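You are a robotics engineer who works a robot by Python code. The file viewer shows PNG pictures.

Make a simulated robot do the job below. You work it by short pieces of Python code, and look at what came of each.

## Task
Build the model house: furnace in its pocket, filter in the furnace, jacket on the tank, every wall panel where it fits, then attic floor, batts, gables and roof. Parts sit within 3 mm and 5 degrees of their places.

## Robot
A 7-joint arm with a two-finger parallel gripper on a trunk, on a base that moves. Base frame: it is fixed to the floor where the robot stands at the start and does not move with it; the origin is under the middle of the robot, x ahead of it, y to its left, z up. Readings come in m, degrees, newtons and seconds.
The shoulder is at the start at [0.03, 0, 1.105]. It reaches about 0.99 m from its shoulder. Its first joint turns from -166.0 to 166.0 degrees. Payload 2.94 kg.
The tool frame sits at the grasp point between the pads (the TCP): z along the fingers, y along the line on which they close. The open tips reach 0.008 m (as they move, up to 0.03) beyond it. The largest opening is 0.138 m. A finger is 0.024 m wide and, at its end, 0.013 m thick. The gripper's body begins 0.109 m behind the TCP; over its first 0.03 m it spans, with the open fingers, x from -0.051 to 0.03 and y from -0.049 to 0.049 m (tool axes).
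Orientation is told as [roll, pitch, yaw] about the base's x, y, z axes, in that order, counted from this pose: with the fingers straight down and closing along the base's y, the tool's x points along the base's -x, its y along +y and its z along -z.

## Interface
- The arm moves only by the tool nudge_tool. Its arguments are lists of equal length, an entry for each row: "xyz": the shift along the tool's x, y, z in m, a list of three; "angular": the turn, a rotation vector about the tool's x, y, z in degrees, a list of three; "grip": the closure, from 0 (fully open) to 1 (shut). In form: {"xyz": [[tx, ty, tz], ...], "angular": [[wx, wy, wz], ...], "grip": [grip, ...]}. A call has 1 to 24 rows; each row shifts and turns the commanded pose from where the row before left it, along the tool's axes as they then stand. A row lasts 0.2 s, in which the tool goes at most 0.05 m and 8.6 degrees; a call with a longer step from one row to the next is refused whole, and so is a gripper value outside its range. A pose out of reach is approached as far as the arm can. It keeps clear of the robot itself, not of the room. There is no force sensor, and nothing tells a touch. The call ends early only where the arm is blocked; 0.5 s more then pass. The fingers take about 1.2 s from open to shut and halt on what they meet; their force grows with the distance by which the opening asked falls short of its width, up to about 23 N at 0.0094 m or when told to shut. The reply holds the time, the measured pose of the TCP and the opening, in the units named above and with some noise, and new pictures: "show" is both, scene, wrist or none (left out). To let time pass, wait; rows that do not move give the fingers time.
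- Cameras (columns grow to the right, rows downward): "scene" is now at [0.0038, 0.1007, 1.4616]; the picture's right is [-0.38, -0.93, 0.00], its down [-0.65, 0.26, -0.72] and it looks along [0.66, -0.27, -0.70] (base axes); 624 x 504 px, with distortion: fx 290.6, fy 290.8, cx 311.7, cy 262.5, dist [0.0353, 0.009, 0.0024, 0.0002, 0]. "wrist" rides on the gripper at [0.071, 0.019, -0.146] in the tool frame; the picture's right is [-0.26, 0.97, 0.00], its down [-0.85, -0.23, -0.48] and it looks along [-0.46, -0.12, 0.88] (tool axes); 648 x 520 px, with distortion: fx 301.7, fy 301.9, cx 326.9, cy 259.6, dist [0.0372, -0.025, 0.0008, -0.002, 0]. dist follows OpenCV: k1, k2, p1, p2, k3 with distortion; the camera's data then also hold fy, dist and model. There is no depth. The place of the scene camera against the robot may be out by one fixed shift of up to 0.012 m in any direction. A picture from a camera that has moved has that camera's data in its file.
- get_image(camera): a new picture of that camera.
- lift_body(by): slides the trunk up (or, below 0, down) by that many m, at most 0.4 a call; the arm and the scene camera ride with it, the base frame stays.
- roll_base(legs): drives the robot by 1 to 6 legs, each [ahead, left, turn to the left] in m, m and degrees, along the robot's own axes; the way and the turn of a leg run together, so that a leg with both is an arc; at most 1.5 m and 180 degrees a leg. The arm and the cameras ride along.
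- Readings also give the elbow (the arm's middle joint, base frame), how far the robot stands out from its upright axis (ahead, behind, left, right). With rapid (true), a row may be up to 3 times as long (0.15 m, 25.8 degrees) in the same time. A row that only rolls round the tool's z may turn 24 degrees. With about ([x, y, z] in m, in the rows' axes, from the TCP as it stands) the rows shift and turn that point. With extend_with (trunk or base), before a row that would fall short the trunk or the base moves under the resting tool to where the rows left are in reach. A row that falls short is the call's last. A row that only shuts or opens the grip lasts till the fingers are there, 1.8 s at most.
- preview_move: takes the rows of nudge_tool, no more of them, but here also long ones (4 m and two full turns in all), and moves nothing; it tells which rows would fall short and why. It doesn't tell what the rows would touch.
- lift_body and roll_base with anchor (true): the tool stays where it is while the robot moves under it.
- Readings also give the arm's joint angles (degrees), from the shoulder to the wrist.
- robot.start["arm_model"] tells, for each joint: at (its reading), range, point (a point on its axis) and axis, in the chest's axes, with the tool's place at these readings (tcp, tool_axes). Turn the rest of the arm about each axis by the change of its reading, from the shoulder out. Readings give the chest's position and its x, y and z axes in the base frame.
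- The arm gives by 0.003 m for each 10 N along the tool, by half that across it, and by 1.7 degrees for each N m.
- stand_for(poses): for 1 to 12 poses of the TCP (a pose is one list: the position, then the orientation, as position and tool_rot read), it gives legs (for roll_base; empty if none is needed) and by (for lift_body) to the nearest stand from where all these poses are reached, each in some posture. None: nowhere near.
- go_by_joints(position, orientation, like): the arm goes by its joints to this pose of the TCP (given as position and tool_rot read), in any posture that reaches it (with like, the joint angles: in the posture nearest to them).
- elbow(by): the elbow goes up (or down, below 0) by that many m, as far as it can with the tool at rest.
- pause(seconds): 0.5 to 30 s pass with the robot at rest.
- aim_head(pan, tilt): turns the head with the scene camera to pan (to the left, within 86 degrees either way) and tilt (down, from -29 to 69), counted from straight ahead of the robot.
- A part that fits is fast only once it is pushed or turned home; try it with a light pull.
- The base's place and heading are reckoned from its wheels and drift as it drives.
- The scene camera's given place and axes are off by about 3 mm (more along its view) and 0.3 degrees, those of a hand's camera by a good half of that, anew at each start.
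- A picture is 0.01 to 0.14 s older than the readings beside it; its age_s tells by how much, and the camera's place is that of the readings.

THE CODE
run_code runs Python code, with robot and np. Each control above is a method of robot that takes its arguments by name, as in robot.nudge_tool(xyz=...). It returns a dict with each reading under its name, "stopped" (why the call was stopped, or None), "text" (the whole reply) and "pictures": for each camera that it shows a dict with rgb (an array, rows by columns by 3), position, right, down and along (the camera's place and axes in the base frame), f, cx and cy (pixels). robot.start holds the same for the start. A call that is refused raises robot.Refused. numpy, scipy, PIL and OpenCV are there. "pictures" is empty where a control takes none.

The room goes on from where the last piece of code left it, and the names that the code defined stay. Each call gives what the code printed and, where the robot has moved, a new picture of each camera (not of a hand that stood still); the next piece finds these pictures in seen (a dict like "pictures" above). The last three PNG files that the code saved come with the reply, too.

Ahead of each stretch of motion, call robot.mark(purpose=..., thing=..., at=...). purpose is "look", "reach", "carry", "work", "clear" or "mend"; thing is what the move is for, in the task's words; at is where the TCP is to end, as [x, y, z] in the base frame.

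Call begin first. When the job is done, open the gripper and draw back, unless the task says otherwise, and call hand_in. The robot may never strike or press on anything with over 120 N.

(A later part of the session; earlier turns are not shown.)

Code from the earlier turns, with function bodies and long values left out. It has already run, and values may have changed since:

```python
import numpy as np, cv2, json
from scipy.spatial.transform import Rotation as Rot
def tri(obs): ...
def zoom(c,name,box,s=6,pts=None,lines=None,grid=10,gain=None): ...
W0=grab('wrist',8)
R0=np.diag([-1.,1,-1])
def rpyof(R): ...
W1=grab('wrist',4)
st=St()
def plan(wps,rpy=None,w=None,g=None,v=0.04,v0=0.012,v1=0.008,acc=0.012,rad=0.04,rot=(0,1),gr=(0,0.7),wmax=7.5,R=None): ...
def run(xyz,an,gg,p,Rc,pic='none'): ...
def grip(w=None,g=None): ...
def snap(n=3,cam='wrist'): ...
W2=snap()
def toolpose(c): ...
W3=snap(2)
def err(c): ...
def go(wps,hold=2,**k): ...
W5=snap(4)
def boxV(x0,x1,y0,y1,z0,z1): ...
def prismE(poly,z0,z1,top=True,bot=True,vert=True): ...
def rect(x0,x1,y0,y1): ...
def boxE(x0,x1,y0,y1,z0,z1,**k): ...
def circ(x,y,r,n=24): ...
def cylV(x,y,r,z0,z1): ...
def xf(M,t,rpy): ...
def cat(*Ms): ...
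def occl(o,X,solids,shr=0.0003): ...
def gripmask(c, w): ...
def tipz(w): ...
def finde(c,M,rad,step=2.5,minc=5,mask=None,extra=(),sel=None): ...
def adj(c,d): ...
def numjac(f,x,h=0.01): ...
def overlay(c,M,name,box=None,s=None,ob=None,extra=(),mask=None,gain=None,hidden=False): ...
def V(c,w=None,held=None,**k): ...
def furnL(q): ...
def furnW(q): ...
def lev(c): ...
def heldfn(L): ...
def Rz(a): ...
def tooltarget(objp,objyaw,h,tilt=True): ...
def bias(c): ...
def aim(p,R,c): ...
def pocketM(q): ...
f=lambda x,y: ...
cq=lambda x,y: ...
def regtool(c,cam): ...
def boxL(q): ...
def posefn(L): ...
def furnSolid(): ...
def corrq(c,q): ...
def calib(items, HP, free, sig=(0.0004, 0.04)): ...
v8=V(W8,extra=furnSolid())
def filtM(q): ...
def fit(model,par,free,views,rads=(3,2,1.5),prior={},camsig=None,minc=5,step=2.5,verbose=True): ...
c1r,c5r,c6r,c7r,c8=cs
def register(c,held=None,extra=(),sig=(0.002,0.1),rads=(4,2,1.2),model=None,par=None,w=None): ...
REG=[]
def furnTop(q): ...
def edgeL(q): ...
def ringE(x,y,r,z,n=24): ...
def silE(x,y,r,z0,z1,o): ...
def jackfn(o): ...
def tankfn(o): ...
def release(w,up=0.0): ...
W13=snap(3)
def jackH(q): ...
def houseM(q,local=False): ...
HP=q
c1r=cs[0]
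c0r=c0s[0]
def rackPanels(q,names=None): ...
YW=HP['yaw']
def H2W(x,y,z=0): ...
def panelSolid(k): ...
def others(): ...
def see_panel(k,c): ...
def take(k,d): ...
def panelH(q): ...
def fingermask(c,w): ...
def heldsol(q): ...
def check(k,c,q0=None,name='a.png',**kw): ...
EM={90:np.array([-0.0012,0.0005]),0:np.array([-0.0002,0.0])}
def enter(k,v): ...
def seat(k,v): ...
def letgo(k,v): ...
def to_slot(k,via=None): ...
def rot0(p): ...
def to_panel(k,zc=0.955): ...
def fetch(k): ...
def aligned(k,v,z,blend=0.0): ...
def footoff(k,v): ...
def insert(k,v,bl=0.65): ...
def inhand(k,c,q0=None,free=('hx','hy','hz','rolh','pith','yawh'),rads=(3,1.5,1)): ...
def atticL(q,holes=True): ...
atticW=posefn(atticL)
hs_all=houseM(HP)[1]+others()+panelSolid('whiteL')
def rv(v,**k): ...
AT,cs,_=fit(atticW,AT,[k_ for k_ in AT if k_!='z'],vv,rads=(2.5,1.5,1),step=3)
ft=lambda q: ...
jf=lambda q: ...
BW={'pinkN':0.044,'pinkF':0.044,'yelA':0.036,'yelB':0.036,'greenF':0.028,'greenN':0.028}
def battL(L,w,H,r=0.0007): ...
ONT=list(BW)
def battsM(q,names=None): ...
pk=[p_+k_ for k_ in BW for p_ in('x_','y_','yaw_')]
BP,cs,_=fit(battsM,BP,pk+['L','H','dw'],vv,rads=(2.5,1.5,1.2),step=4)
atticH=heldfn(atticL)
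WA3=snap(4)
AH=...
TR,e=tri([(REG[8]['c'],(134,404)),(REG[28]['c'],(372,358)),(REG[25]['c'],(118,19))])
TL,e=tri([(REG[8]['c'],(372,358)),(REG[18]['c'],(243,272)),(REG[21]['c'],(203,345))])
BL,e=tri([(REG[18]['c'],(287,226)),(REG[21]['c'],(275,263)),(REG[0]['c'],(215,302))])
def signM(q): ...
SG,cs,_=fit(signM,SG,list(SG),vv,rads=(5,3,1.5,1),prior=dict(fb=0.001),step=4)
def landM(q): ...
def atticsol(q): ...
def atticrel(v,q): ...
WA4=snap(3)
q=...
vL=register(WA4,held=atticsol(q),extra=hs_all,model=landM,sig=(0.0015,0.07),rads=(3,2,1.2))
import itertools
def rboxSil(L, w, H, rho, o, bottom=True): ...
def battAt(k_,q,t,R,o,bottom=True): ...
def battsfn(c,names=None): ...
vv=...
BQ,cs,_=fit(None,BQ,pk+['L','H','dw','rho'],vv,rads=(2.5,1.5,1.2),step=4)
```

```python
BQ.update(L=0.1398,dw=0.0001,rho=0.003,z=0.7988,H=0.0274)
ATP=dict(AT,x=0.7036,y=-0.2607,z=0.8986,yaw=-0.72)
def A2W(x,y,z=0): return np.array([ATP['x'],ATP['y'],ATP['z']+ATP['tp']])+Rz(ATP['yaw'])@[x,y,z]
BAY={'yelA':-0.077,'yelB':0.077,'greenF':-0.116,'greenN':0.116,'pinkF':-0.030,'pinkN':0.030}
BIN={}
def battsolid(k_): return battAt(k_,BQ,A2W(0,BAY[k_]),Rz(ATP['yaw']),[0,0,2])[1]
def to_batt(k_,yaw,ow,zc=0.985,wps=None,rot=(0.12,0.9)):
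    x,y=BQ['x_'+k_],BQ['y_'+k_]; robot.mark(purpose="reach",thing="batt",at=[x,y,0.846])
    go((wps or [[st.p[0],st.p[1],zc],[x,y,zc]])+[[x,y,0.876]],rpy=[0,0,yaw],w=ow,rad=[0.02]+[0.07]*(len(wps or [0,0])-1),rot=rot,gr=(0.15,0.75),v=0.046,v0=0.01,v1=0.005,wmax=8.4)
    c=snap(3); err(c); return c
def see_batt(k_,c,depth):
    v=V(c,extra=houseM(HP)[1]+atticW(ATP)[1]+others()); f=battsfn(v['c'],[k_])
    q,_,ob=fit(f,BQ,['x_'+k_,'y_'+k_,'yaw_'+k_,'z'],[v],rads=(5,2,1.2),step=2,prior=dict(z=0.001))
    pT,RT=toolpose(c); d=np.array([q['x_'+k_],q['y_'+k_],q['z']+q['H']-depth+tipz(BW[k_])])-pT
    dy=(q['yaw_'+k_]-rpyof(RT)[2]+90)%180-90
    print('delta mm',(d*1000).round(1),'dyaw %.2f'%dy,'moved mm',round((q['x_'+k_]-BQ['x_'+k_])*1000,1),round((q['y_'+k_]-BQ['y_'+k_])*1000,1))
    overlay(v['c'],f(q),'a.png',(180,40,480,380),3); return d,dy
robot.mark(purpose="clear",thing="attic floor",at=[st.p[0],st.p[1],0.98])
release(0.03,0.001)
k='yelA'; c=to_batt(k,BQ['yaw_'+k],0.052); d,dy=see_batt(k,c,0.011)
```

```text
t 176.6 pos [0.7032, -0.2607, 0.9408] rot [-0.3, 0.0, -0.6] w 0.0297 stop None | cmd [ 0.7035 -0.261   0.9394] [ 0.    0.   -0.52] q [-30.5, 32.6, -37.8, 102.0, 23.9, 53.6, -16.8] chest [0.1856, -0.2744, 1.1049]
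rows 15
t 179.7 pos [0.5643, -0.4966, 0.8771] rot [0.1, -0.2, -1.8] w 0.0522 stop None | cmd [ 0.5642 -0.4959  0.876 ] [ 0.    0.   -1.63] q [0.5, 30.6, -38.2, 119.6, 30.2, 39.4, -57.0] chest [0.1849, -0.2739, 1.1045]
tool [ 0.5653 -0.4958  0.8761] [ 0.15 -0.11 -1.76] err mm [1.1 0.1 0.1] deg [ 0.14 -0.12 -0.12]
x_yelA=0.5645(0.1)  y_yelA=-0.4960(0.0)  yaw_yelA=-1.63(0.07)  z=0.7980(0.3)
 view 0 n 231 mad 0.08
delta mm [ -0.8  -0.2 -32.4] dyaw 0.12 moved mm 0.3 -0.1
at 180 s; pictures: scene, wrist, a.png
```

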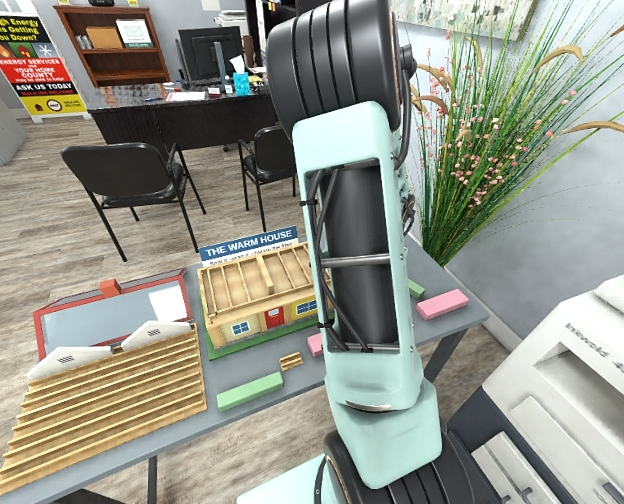

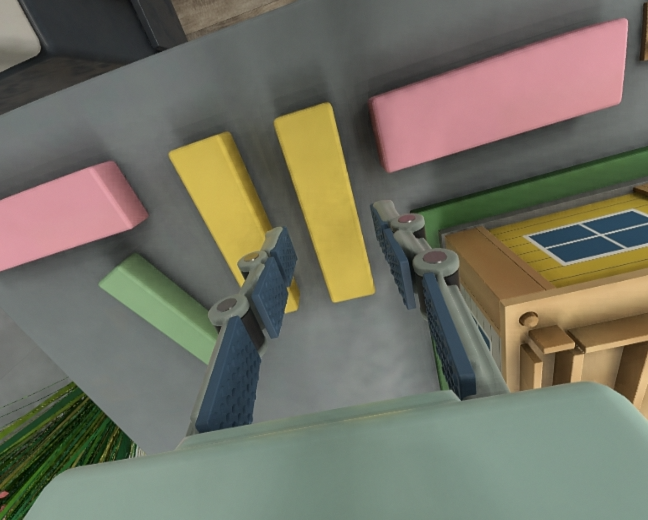

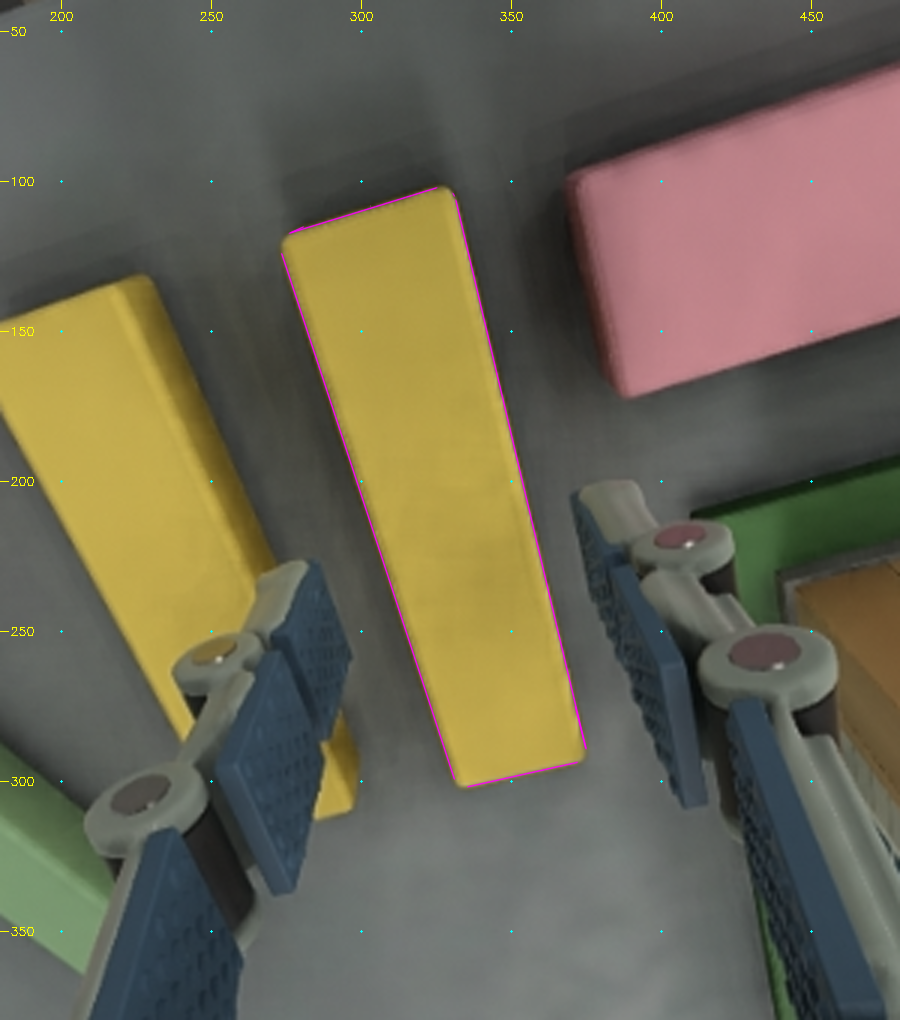

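```python
def take_batt(k_,d,dy):
    R=Rz(dy)@st.R if abs(dy)>0.4 else st.R
    go([st.p+d*[0.7,0.7,1]],R=R,v=0.012,v0=0.007,v1=0.003,acc=0.005,hold=2)
    r=grip(w=BW[k_]-0.011); assert abs(r['width']-BW[k_])<0.004, r['width']
    ONT.remove(k_); return snap(2)
def battH(k_):
    o=lev(W5)['position']
    def f(q):
        R=Rot.from_euler('xyz',[q['rolh'],q['pith'],q['yawh']],degrees=True).as_matrix(); t=np.array([q['hx'],q['hy'],q['hz']])-R@[0,0,BQ['H']]
        return battAt(k_,BQ,t,R,o)
    return f
def batt_inhand(k_,c,q0,free=('hx','hy','hz','pith','yawh'),rads=(3,1.5,1)):
    q,_,_=fit(battH(k_),q0,list(free),[dict(c=lev(c),mask=fingermask(c,BW[k_]))],rads=rads,step=1.5,minc=3,prior=dict(hx=0.002,hy=0.0005,hz=0.001,rolh=0.3,pith=0.25,yawh=0.4))
    return q
def to_bay(k_,q,zb,zc=0.998,rot=(0.2,0.92),rad=0.045):
    tg=A2W(0,BAY[k_],zb+BQ['H']); p,R=tooltarget(tg,ATP['yaw'],q,False); p[:2]-=EM[0]
    robot.mark(purpose="carry",thing="batt",at=[p[0],p[1],p[2]-zb])
    zc=max(zc,p[2]+0.02)
    go([[st.p[0],st.p[1],zc],[p[0],p[1],zc],p],R=R,rad=[rad,0.016],v=0.042,v0=0.008,v1=0.004,acc=0.01,rot=rot,wmax=8.3,hold=3)
    return snap(4)
def batt_check(k_,c,q0,name='a.png',**kw):
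    q=batt_inhand(k_,c,q0,**kw); hs_=[boxV(-.072,.072,-BW[k_]/2-.001,BW[k_]/2+.001,-q['hz']-.001,-q['hz']+BQ['H'])]
    ex=sum([battsolid(j) for j in BIN],[])
    v=register(c,held=hs_,extra=ex,model=atticW,par=ATP,sig=(0.002,0.1),rads=(4,2,1.2))
    Rb=v['Rl']@Rot.from_euler('xyz',[q['rolh'],q['pith'],q['yawh']],degrees=True).as_matrix(); top=v['p']+v['Rl']@[q['hx'],q['hy'],q['hz']]
    o=A2W(0,BAY[k_]); ends=np.array([top+Rb@[s*0.07,0,-BQ['H']] for s in(-1,1)]); L=(ends-o)@Rz(ATP['yaw']); L[:,0]-=np.sign(L[:,0])*0.07
    v.update(q=q,foot=ends.mean(0),off=ends.mean(0)-o,dyaw=np.degrees((L[1,1]-L[0,1])/0.14),tip=v['p'][2]-tipz(BW[k_])-o[2])
    print(' batt foot ends (x,y,z over floor) mm',(L*1000).round(1).tolist(),'dyaw %.2f'%v['dyaw'],'tips over floor %.1f'%(v['tip']*1000))
    if name: overlay(v['c'],cat(xf(battH(k_)(q),v['p'],v['Rl']),atticW(ATP)),name,(180,30,480,380),3,extra=ex)
    return v
EM[0]=np.array([0.0003,0.0003])
cg=take_batt(k,d,dy)
q=batt_inhand(k,cg,dict(hx=0,hy=-0.0003,hz=-0.0183,rolh=0,pith=0,yawh=0))
c=to_bay(k,q,0.020); v=batt_check(k,c,q)
```

```text
rows 7
t 181.2 pos [0.5635, -0.4947, 0.8436] rot [0.1, -0.2, -1.8] w 0.0522 stop None | cmd [ 0.5636 -0.4961  0.8436] [ 0.    0.   -1.63] q [2.3, 34.7, -35.9, 120.3, 35.4, 35.6, -61.3] chest [0.1849, -0.2739, 1.1043]
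t 182.0 pos [0.5635, -0.4947, 0.8438] rot [0.1, -0.3, -1.8] w 0.0363 stop None | cmd [ 0.5636 -0.4961  0.8436] [ 0.    0.   -1.63] q [2.3, 34.7, -35.9, 120.3, 35.4, 35.6, -61.3] chest [0.1849, -0.2738, 1.1043]
hx=0.0001(0.1)  hy=-0.0003(0.0)  hz=-0.0183(0.2)  pith=0.43(0.18)  yawh=0.06(0.05)
 view 0 n 300 mad 0.13
rows 16
t 185.3 pos [0.7029, -0.3373, 0.9709] rot [0.1, 0.0, -0.8] w 0.0363 stop None | cmd [ 0.7022 -0.3377  0.9689] [ 0.    0.   -0.78] q [-22.9, 30.8, -40.0, 99.5, 22.8, 58.1, -24.7] chest [0.1849, -0.2739, 1.1047]
hx=0.0001(0.1)  hy=-0.0003(0.0)  hz=-0.0181(0.2)  pith=0.46(0.18)  yawh=0.03(0.05)
 view 0 n 301 mad 0.13
 view 0 n 1454 mad 0.11 [ 1.2 -0.7 -0.1] [ 0.04 -0.05 -0.03]
 tool [ 0.7036 -0.3366  0.9703] [ 0.05 -0.07 -0.85] vs cmd mm [1.4 1.  1.4] [ 0.05 -0.07 -0.07]
 batt foot ends (x,y,z over floor) mm [[0.9, 0.9, 22.1], [0.9, 0.7, 21.1]] dyaw -0.10 tips over floor 37.8
at 185 s; pictures: scene, wrist, a.png
```

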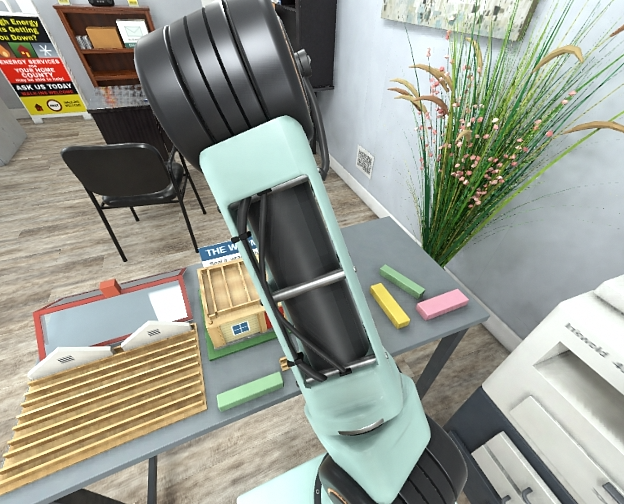

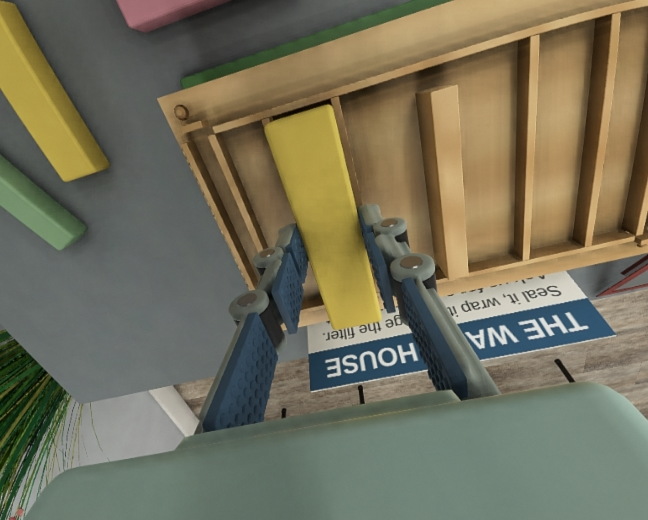

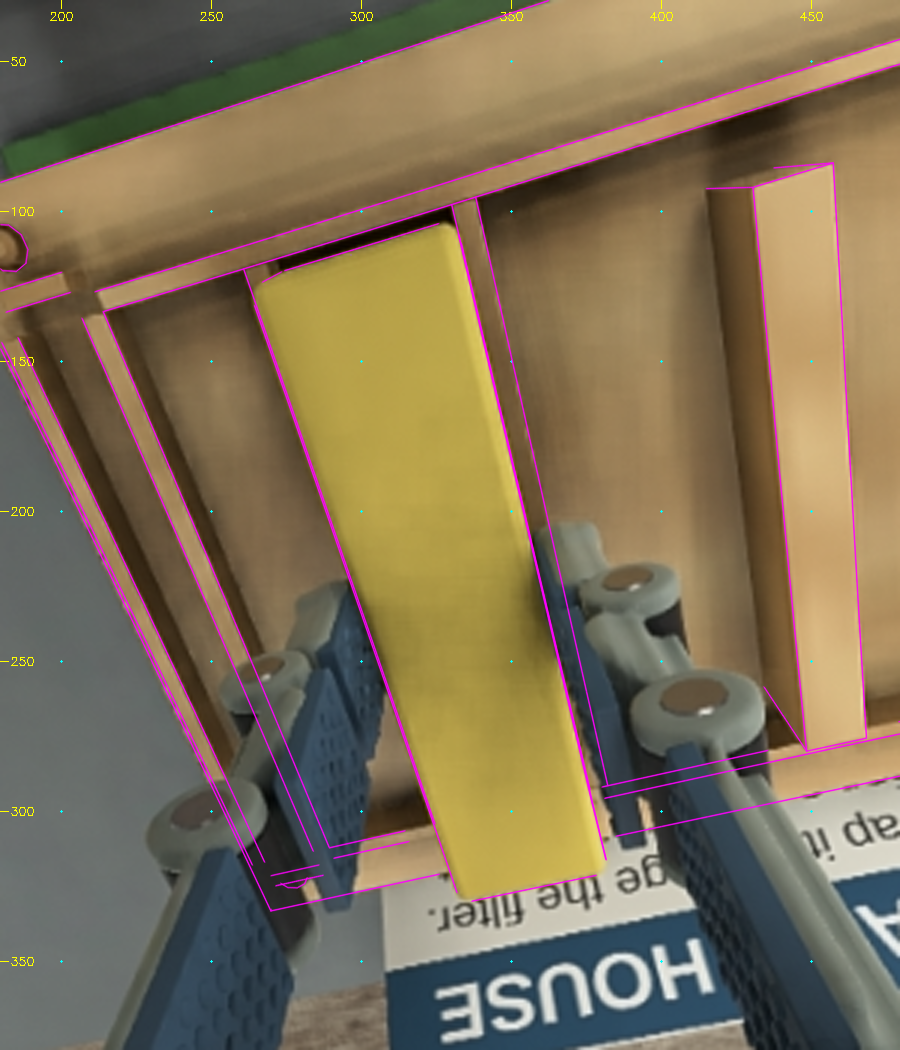

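```python
def batt_lower(k_,v,zf,bl=0.5,name='a.png',zmid=0.016):
    d=-v['off'].copy(); d[:2]+=bl*(v['e'][:2]-EM[0]); d[2]=zf-v['off'][2]
    R=Rz(-v['dyaw']*0.8)@st.R if abs(v['dyaw'])>0.3 else st.R
    z1=min(max(zmid-v['off'][2],d[2]),-0.0005)
    xyz,an,gg,pe,Re=plan([st.p+[d[0],d[1],z1]],R=R,v=0.004,v0=0.003,v1=0.003,acc=0.001); end=st.p+d
    n=int(np.ceil(abs(d[2]-z1)/0.003))
    if n: xyz+=[(Re.T@(end-pe)/n).tolist()]*n
    else: end=pe
    xyz+=[[0,0,0]]*2; an+=[[0,0,0]]*(n+2); gg+=[gg[-1]]*(n+2)
    run(xyz,an,gg,end,Re); return batt_check(k_,snap(2),dict(v['q']),name=name,rads=(2,1.2))
EM[0]=np.array([0.0005,0.0005])
v2=batt_lower(k,v,0.009)
ok=v2['off'][2]<0.011 and v2['e'][2]-v['e'][2]<0.002 and abs(v2['q']['pith']-v['q']['pith'])<0.5
print(ok)
if ok: v3=batt_lower(k,v2,-0.001,bl=0.5,zmid=0.006)
```

```text
t 186.8 pos [0.7022, -0.337, 0.9579] rot [0.0, 0.0, -0.8] w 0.0363 stop None | cmd [ 0.7018 -0.3382  0.9563] [ 0.    0.   -0.78] q [-22.4, 31.6, -39.3, 100.4, 23.4, 56.4, -25.2] chest [0.1849, -0.2739, 1.1047]
hx=0.0001(0.1)  hy=-0.0003(0.0)  hz=-0.0180(0.2)  pith=0.59(0.18)  yawh=0.13(0.06)
 view 0 n 294 mad 0.14
 view 0 n 1469 mad 0.10 [ 0.1 -0.4 -0.2] [ 0.06  0.02 -0.12]
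 tool [ 0.7027 -0.3367  0.958 ] [-0.01 -0.04 -0.81] vs cmd mm [0.9 1.5 1.7] [-0.01 -0.04 -0.03]
 batt foot ends (x,y,z over floor) mm [[-0.1, 0.6, 10.1], [-0.1, 0.7, 8.8]] dyaw 0.05 tips over floor 25.5
True
t 188.3 pos [0.7033, -0.3374, 0.9478] rot [-0.1, -0.2, -0.8] w 0.0363 stop None | cmd [ 0.702  -0.3384  0.9458] [ 0.    0.   -0.78] q [-23.0, 32.8, -40.2, 101.0, 25.1, 55.3, -26.5] chest [0.1849, -0.2739, 1.1046]
hx=0.0003(0.1)  hy=-0.0002(0.1)  hz=-0.0183(0.3)  pith=0.73(0.20)  yawh=0.21(0.06)
 view 0 n 285 mad 0.14
 view 0 n 1519 mad 0.13 [ 0.8 -0.1  0.4] [ 0.04 -0.01 -0.05]
 tool [ 0.7026 -0.3368  0.948 ] [ 0.01 -0.2  -0.84] vs cmd mm [0.5 1.6 2.2] [ 0.01 -0.2  -0.05]
 batt foot ends (x,y,z over floor) mm [[-0.0, 0.6, -0.2], [-0.0, 0.8, -1.5]] dyaw 0.09 tips over floor 15.5
at 188 s; pictures: scene, wrist, a.png
```

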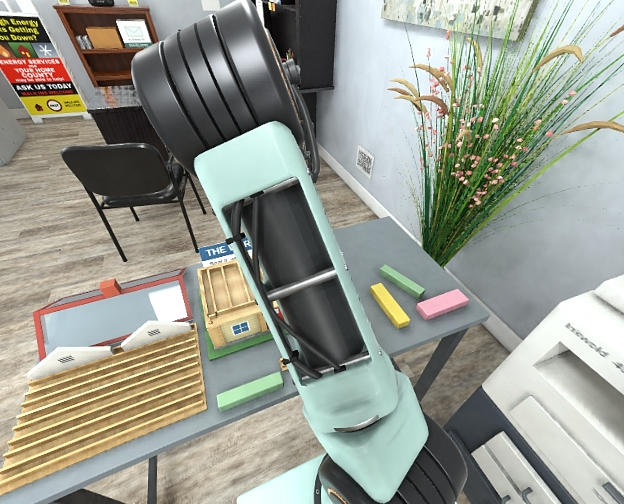

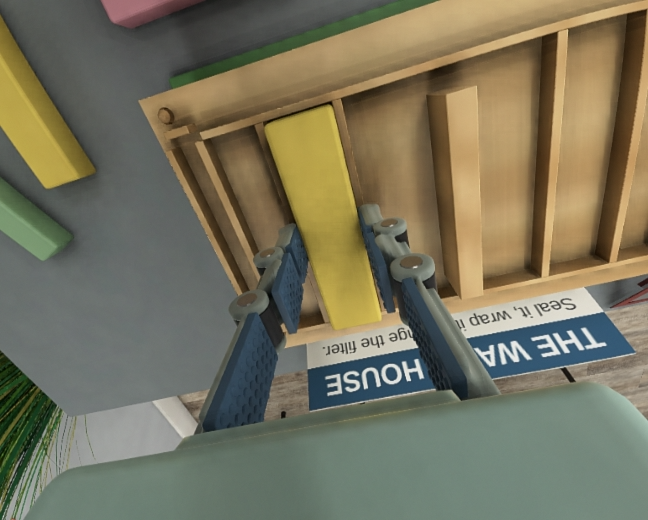

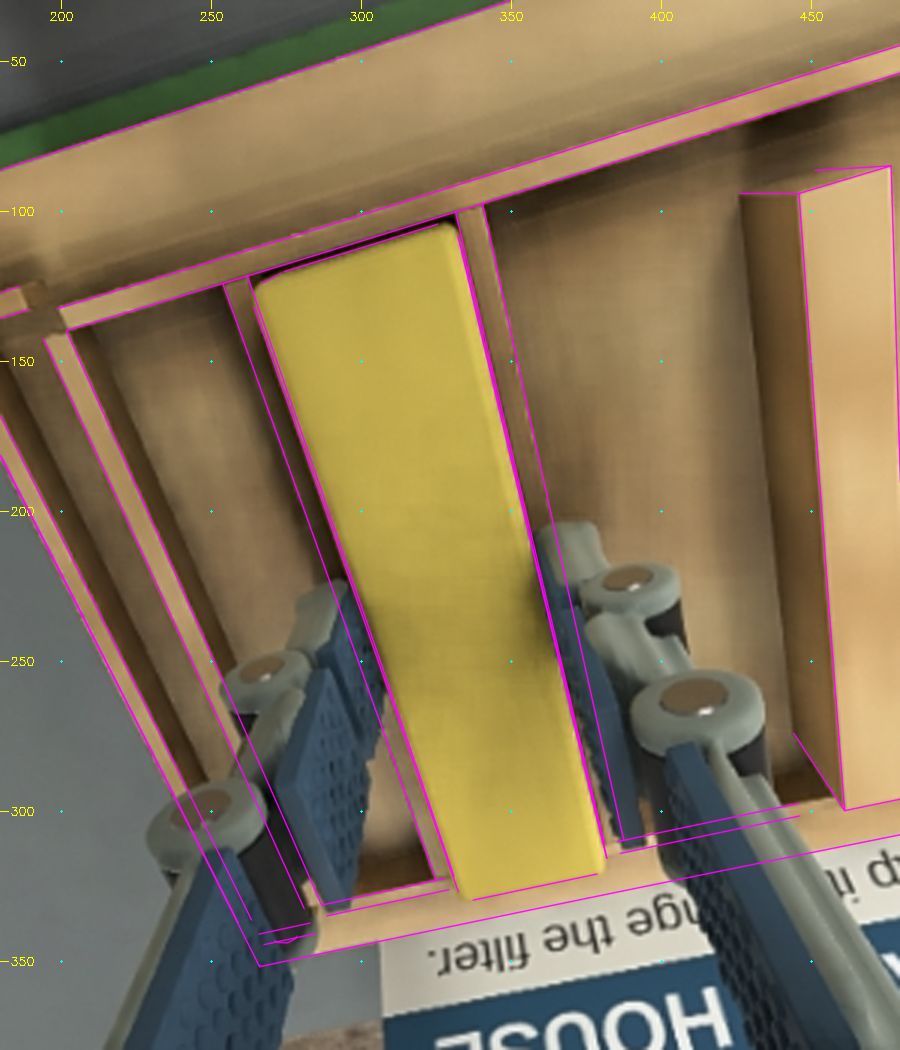

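```python
def batt_letgo(k_,v,ow=None):
    BIN[k_]=v; robot.mark(purpose="clear",thing="batt",at=[st.p[0],st.p[1],0.985]); release(ow or BW[k_]+0.01)
def fetch_batt(k_,yaw,ow,depth,zb,**kw):
    c=to_batt(k_,yaw,ow,**kw); d,dy=see_batt(k_,c,depth)
    assert np.abs(d[:2]).max()<0.0035 and abs(dy)<1.5
    cg=take_batt(k_,d,dy)
    q=batt_inhand(k_,cg,dict(hx=0,hy=-0.0003,hz=depth-tipz(BW[k_]),rolh=0,pith=0.2,yawh=0))
    c=to_bay(k_,q,zb); return batt_check(k_,c,q)
BQ.update(H=0.0266,z=0.7992); EM[0]=np.array([0.0006,0.0009])
batt_letgo(k,v3)
k='yelB'; v=fetch_batt(k,BQ['yaw_'+k],0.052,0.0105,0.020)
def binfn(c,names): return lambda q: cat(*[battAt(j,q,A2W(q['x_'+j],BAY[j]+q['y_'+j],q['z_'+j]),Rz(ATP['yaw']+q['yaw_'+j]),c['position'],False) for j in names])
def binstate(v,names=None):
    names=names or list(BIN); q=dict(BQ); fr=[p_+j for j in names for p_ in('x_','y_','z_','yaw_')]
    for f_ in fr: q[f_]=0.0
    return fit(binfn(v['c'],names),q,fr,[dict(c=v['c'],mask=v['mask'],extra=atticW(ATP)[1])],rads=(3,1.5,1),minc=3)[0]
_=binstate(v)
```

```text
t 188.9 pos [0.7013, -0.3371, 0.9466] rot [-0.1, -0.2, -0.8] w 0.0459 stop None | cmd [ 0.702  -0.3384  0.9458] [ 0.    0.   -0.78] q [-23.0, 32.8, -40.2, 101.1, 25.2, 55.1, -26.6] chest [0.1849, -0.2738, 1.1046]
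rows 14
t 191.8 pos [0.561, -0.5635, 0.8785] rot [0.1, 0.0, 0.3] w 0.0515 stop None | cmd [ 0.5621 -0.5623  0.876 ] [0.   0.   0.59] q [9.3, 35.3, -38.0, 111.8, 31.1, 43.5, -65.9] chest [0.1849, -0.2738, 1.1047]
tool [ 0.5615 -0.5615  0.8776] [0.01 0.04 0.4 ] err mm [-0.6  0.8  1.6] deg [ 0.01  0.04 -0.19]
x_yelB=0.5608(0.1)  y_yelB=-0.5616(0.0)  yaw_yelB=0.59(0.06)  z=0.7998(0.3)
 view 0 n 230 mad 0.06
delta mm [ -0.8  -0.1 -32.3] dyaw 0.20 moved mm -1.4 0.7
rows 7
t 193.3 pos [0.5629, -0.5616, 0.8461] rot [0.1, 0.1, 0.3] w 0.0515 stop None | cmd [ 0.5616 -0.5624  0.8437] [0.   0.   0.59] q [11.6, 38.4, -34.8, 112.5, 33.8, 39.6, -67.9] chest [0.1849, -0.2738, 1.1047]
t 194.1 pos [0.563, -0.5615, 0.8461] rot [0.1, 0.1, 0.7] w 0.0364 stop None | cmd [ 0.5616 -0.5624  0.8437] [0.   0.   0.59] q [11.7, 38.3, -34.7, 112.5, 33.7, 39.5, -68.2] chest [0.1849, -0.2738, 1.1047]
hx=-0.0000(0.1)  hy=-0.0003(0.0)  hz=-0.0193(0.2)  pith=0.37(0.18)  yawh=0.37(0.06)
 view 0 n 278 mad 0.08
rows 21
t 198.4 pos [0.7017, -0.1839, 0.9709] rot [-0.1, -0.1, -1.1] w 0.0364 stop None | cmd [ 0.704  -0.1843  0.9691] [ 0.    0.   -1.09] q [-38.7, 30.5, -37.2, 98.8, 21.2, 57.8, -5.2] chest [0.185, -0.2738, 1.1046]
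hx=0.0000(0.1)  hy=-0.0002(0.1)  hz=-0.0197(0.2)  pith=0.09(0.19)  yawh=0.45(0.07)
 view 0 n 273 mad 0.16
 view 0 n 1449 mad 0.14 [ 0.8 -0.7 -0.2] [ 0.06  0.04 -0.03]
 tool [ 0.7027 -0.1828  0.9703] [ 0.08 -0.1  -1.02] vs cmd mm [-1.3  1.5  1.2] [ 0.08 -0.1   0.07]
 batt foot ends (x,y,z over floor) mm [[-1.8, 0.5, 20.8], [-1.8, 0.9, 20.8]] dyaw 0.15 tips over floor 37.8
x_yelA=0.0003(0.2)  y_yelA=0.0000(0.4)  z_yelA=-0.0013(0.4)  yaw_yelA=-0.04(0.13)
 view 0 n 99 mad 0.05
at 198 s; pictures: scene, wrist, a.png
```

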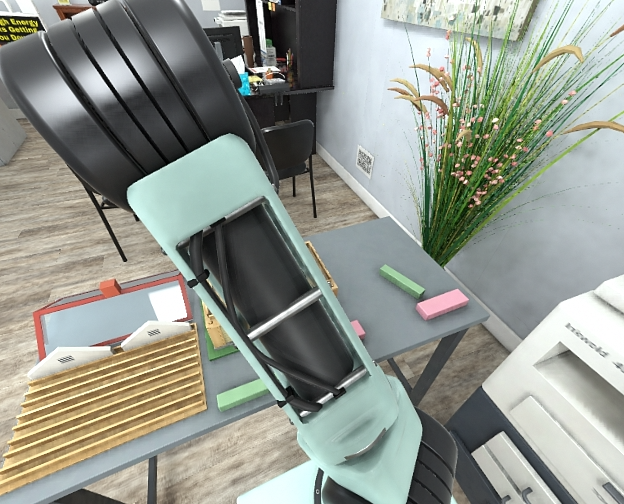

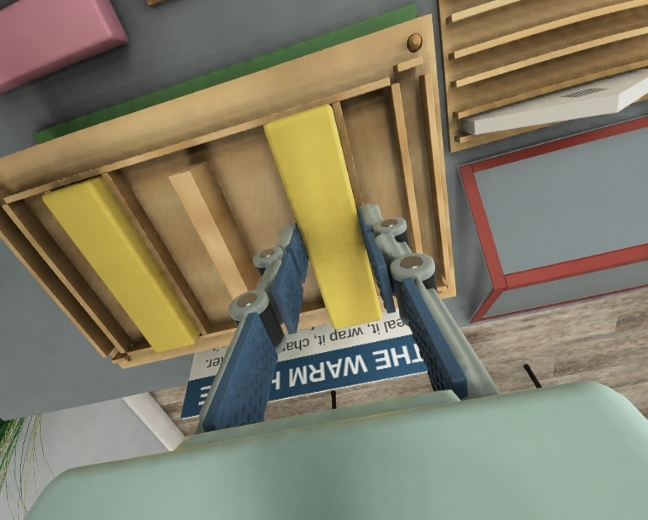

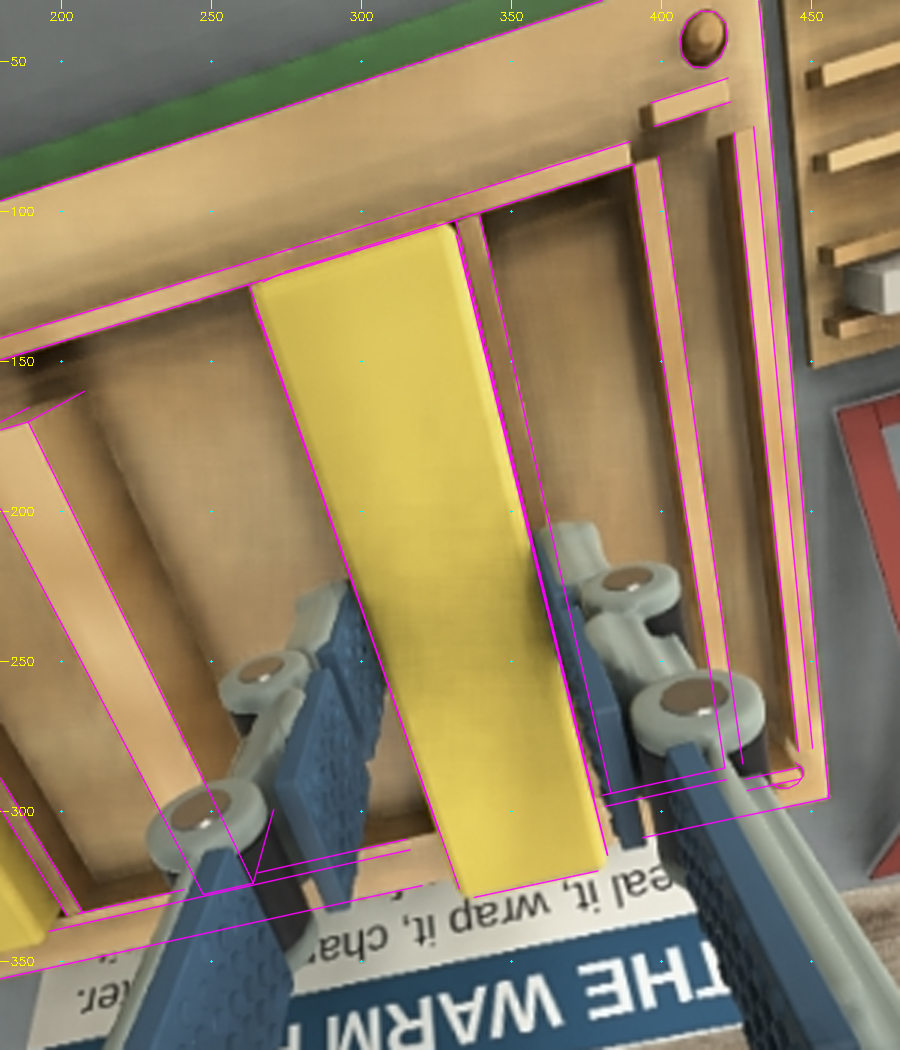

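```python
v2=batt_lower(k,v,0.0145,zmid=0.017)
```

```text
t 199.5 pos [0.7043, -0.1827, 0.9632] rot [-0.1, -0.1, -1.1] w 0.0364 stop None | cmd [ 0.7048 -0.1848  0.9628] [ 0.    0.   -1.09] q [-38.2, 31.2, -36.8, 98.8, 21.6, 57.1, -5.6] chest [0.1849, -0.2738, 1.1046]
hx=-0.0002(0.1)  hy=-0.0002(0.1)  hz=-0.0194(0.2)  pith=0.04(0.18)  yawh=0.49(0.07)
 view 0 n 261 mad 0.08
 view 0 n 1484 mad 0.14 [ 0.5 -0.   0. ] [ 0.03  0.01 -0.02]
 tool [ 0.7047 -0.1831  0.9637] [ 0.08 -0.1  -1.  ] vs cmd mm [-0.2  1.7  0.9] [ 0.08 -0.1   0.09]
 batt foot ends (x,y,z over floor) mm [[-0.1, 0.3, 14.5], [-0.1, 0.8, 14.6]] dyaw 0.21 tips over floor 31.2
at 200 s; pictures: scene, wrist, a.png
```

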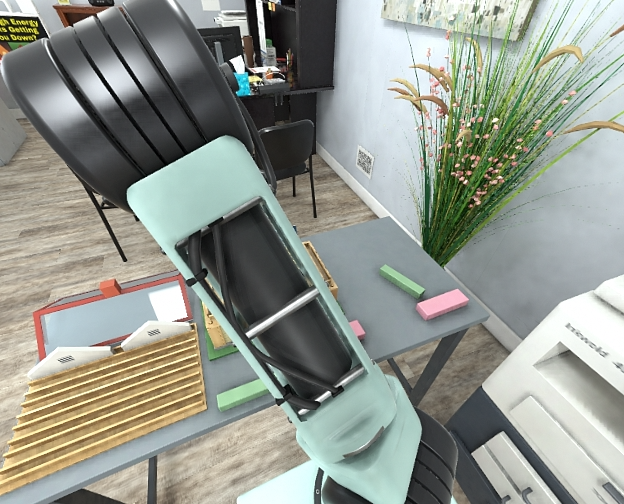

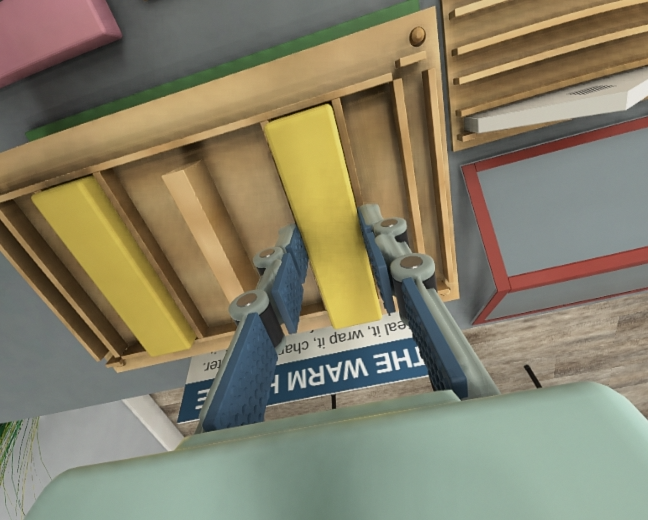

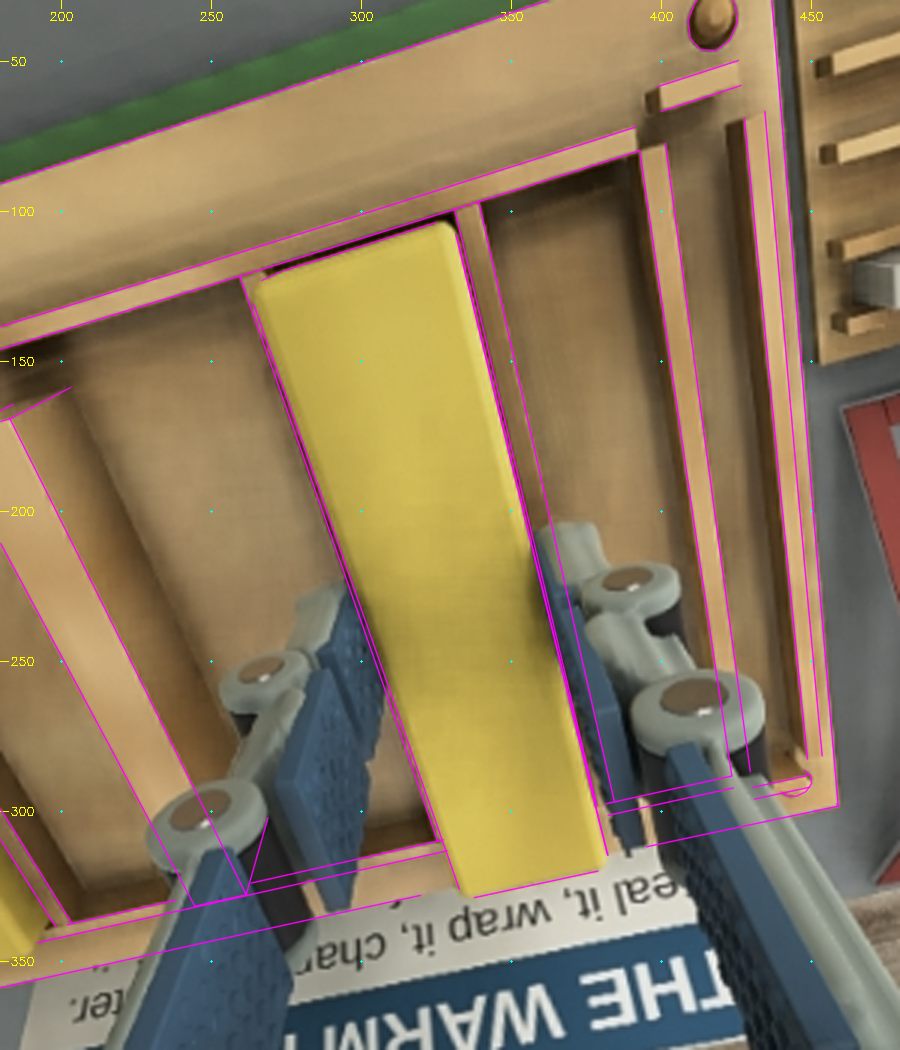

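```python
v3=batt_lower(k,v2,-0.0008,bl=0.2,zmid=0.0135)
```

```text
t 201.2 pos [0.7054, -0.1848, 0.9496] rot [-0.1, 0.0, -1.1] w 0.0364 stop None | cmd [ 0.7048 -0.1851  0.9474] [ 0.    0.   -1.09] q [-37.4, 32.5, -35.9, 99.4, 22.5, 55.5, -6.3] chest [0.1849, -0.2739, 1.1047]
hx=-0.0001(0.1)  hy=-0.0002(0.1)  hz=-0.0197(0.2)  pith=0.34(0.19)  yawh=0.43(0.06)
 view 0 n 273 mad 0.14
 view 0 n 1555 mad 0.14 [ 0.9 -0.2  1. ] [ 0.12 -0.05 -0.07]
 tool [ 0.7054 -0.1841  0.9491] [ 0.04  0.03 -1.02] vs cmd mm [0.6 1.  1.6] [0.04 0.03 0.06]
 batt foot ends (x,y,z over floor) mm [[0.5, -0.7, 0.1], [0.5, -0.3, -0.8]] dyaw 0.13 tips over floor 16.6
at 201 s; pictures: scene, wrist, a.png
```

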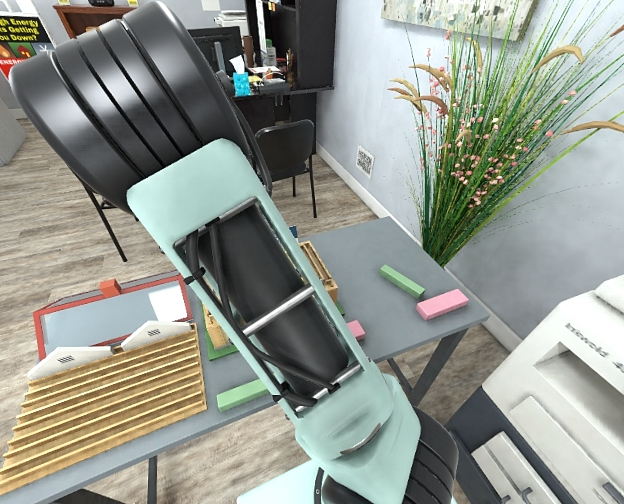

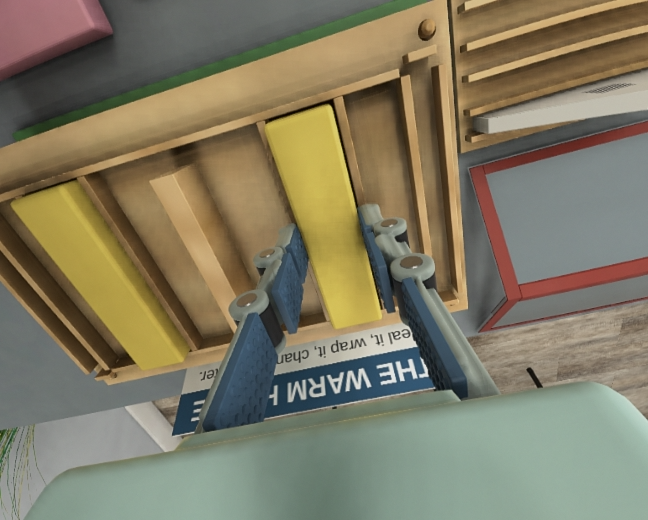

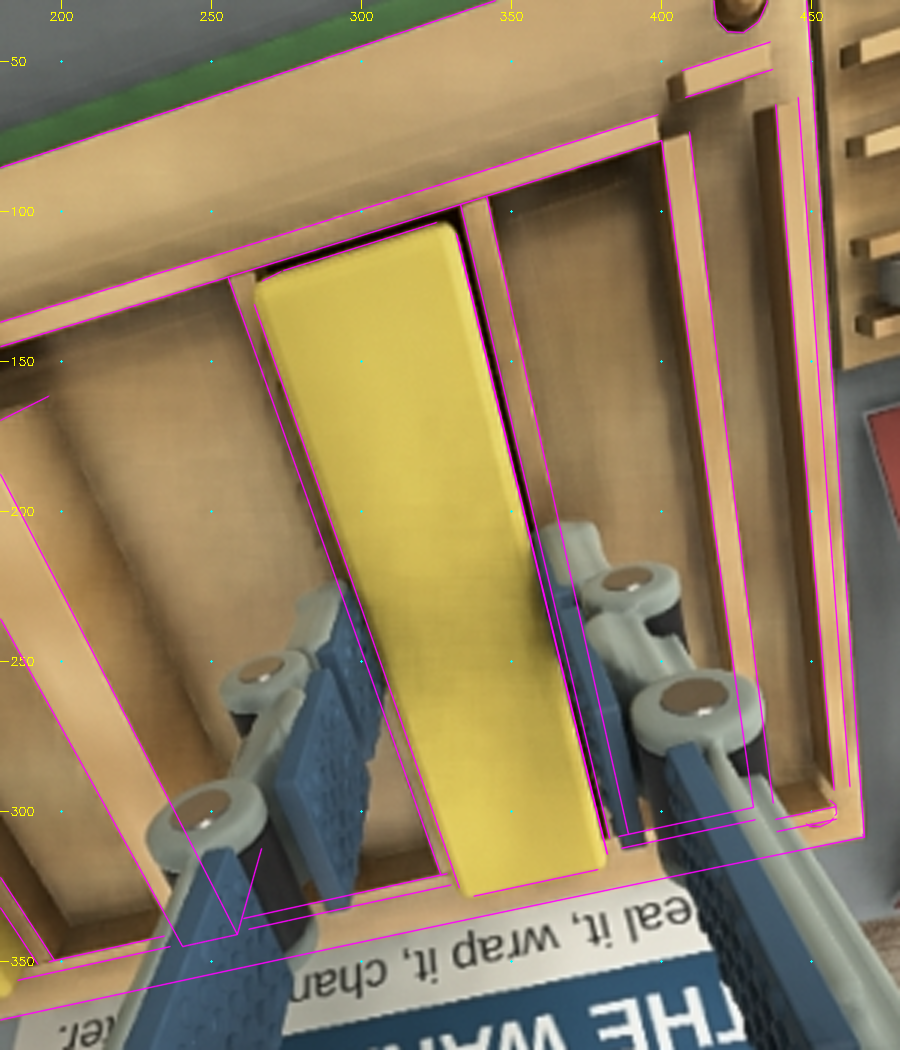

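```python
batt_letgo(k,v3)
k='greenF'
print(BW,BAY,ONT)
c=to_batt(k,BQ['yaw_'+k],0.052)
d,dy=see_batt(k,c,0.008)
```

```text
t 201.8 pos [0.7046, -0.1844, 0.948] rot [-0.2, 0.0, -1.1] w 0.0456 stop None | cmd [ 0.7048 -0.1851  0.9474] [ 0.    0.   -1.09] q [-37.3, 32.6, -35.9, 99.4, 22.5, 55.4, -6.4] chest [0.1849, -0.2739, 1.1046]
{'pinkN': 0.044, 'pinkF': 0.044, 'yelA': 0.036, 'yelB': 0.036, 'greenF': 0.028, 'greenN': 0.028} {'yelA': -0.077, 'yelB': 0.077, 'greenF': -0.116, 'greenN': 0.116, 'pinkF': -0.03, 'pinkN': 0.03} ['pinkN', 'pinkF', 'greenF', 'greenN']
rows 19
t 205.8 pos [0.6232, -0.6431, 0.8758] rot [-0.1, -0.1, 21.0] w 0.0512 stop None | cmd [ 0.6227 -0.645   0.876 ] [ 0.    0.   20.95] q [20.1, 45.8, -32.5, 89.8, 28.9, 52.8, -83.5] chest [0.1849, -0.2738, 1.1046]
tool [ 0.623  -0.6437  0.8765] [-0.03 -0.06 20.99] err mm [0.3 1.3 0.5] deg [-0.01 -0.07  0.05]
x_greenF=0.6236(0.1)  y_greenF=-0.6466(0.1)  yaw_greenF=21.06(0.10)  z=0.7999(0.4)
 view 0 n 125 mad 0.08
delta mm [  0.6  -2.9 -28.3] dyaw 0.07 moved mm 0.9 -1.6
at 206 s; pictures: scene, wrist, a.png
```

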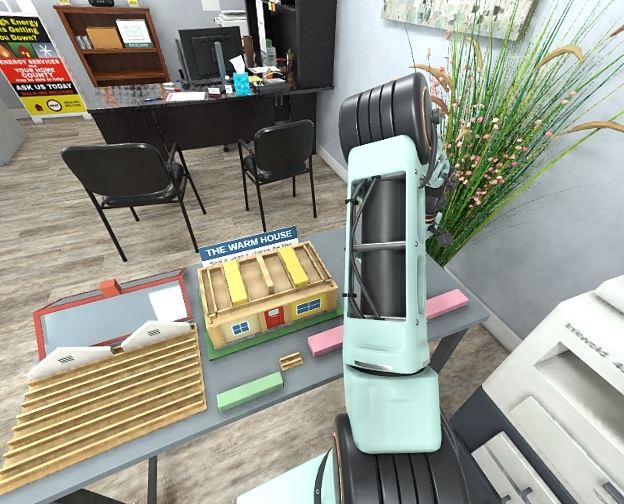

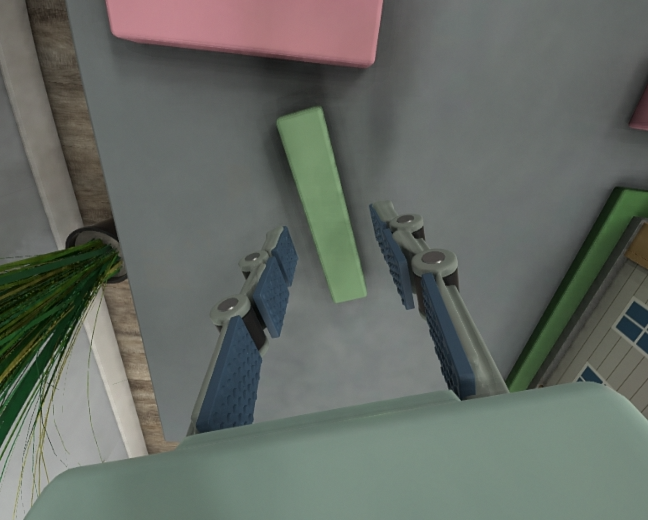

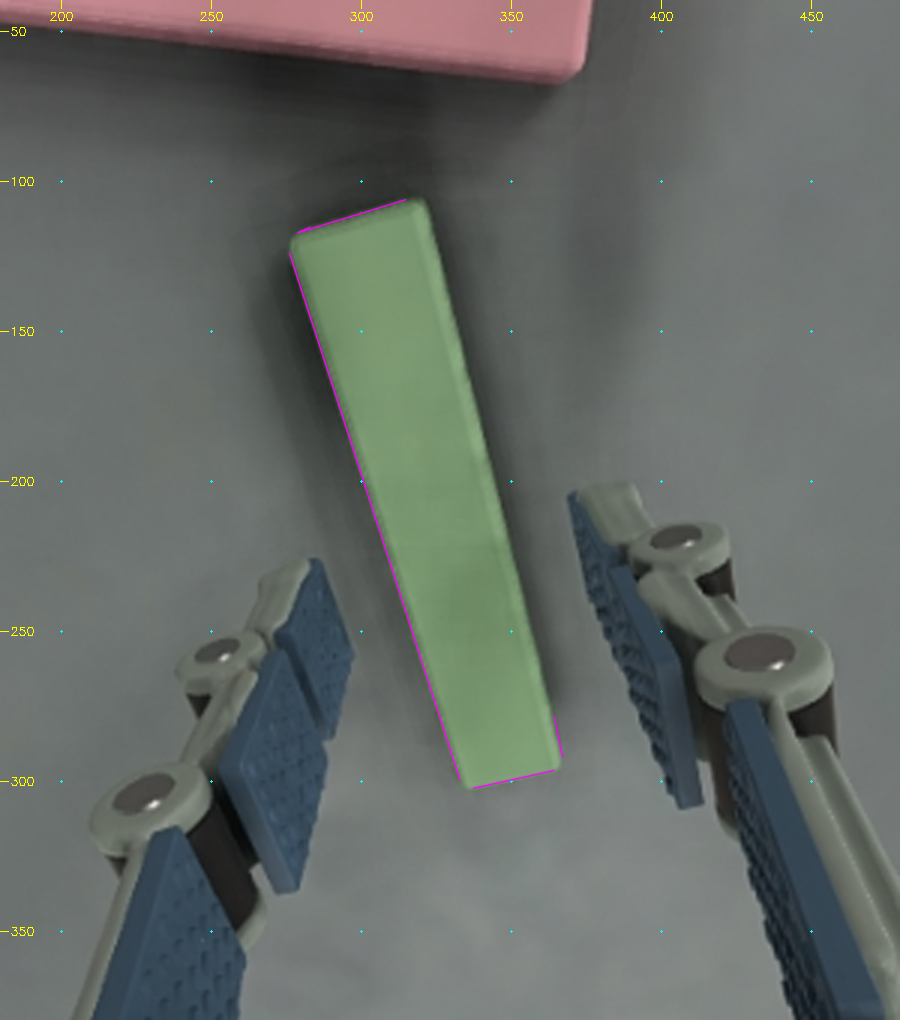

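```python
d[2]-=0.0005
cg=take_batt(k,d,dy)
q=batt_inhand(k,cg,dict(hx=0,hy=-0.0003,hz=0.008-tipz(BW[k]),rolh=0,pith=0.2,yawh=0))
print('depth',q['hz']+tipz(BW[k]))
overlay(lev(cg),xf(battH(k)(q),*[np.zeros(3),np.eye(3)]),'b.png',(180,30,480,380),3)
c=to_bay(k,q,0.020); v=batt_check(k,c,q)
```

```text
rows 6
t 207.1 pos [0.6231, -0.6459, 0.8466] rot [-0.1, 0.0, 21.0] w 0.0512 stop None | cmd [ 0.6231 -0.647   0.8472] [ 0.    0.   20.95] q [21.5, 48.6, -30.8, 89.5, 30.0, 50.2, -84.3] chest [0.1849, -0.2738, 1.1046]
t 207.9 pos [0.6232, -0.6458, 0.8467] rot [-0.1, -0.1, 21.0] w 0.0287 stop None | cmd [ 0.6231 -0.647   0.8472] [ 0.    0.   20.95] q [21.5, 48.6, -30.8, 89.5, 30.0, 50.2, -84.3] chest [0.1849, -0.2739, 1.1046]
hx=0.0006(0.1)  hy=-0.0004(0.1)  hz=-0.0223(0.3)  pith=0.36(0.21)  yawh=0.30(0.07)
 view 0 n 254 mad 0.21
depth 0.0073292360125162374
rows 18
t 211.6 pos [0.7014, -0.3769, 0.9751] rot [0.1, -0.1, -0.8] w 0.0287 stop None | cmd [ 0.7009 -0.3772  0.9721] [-0.    0.   -1.02] q [-17.9, 31.3, -40.1, 98.1, 23.2, 59.0, -29.4] chest [0.185, -0.2739, 1.1046]
hx=0.0000(0.1)  hy=-0.0005(0.1)  hz=-0.0216(0.2)  pith=0.40(0.21)  yawh=-0.03(0.07)
 view 0 n 255 mad 0.23
 view 0 n 1170 mad 0.13 [ 0.8  1.1 -0.4] [ 0.06 -0.04 -0.09]
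 tool [ 0.7019 -0.3768  0.9735] [ 0.17 -0.18 -0.95] vs cmd mm [1.  0.4 1.4] [ 0.17 -0.18  0.07]
 batt foot ends (x,y,z over floor) mm [[-0.2, -0.2, 22.4], [-0.2, -0.8, 21.8]] dyaw -0.26 tips over floor 40.6
at 212 s; pictures: scene, wrist, b.png, a.png
```

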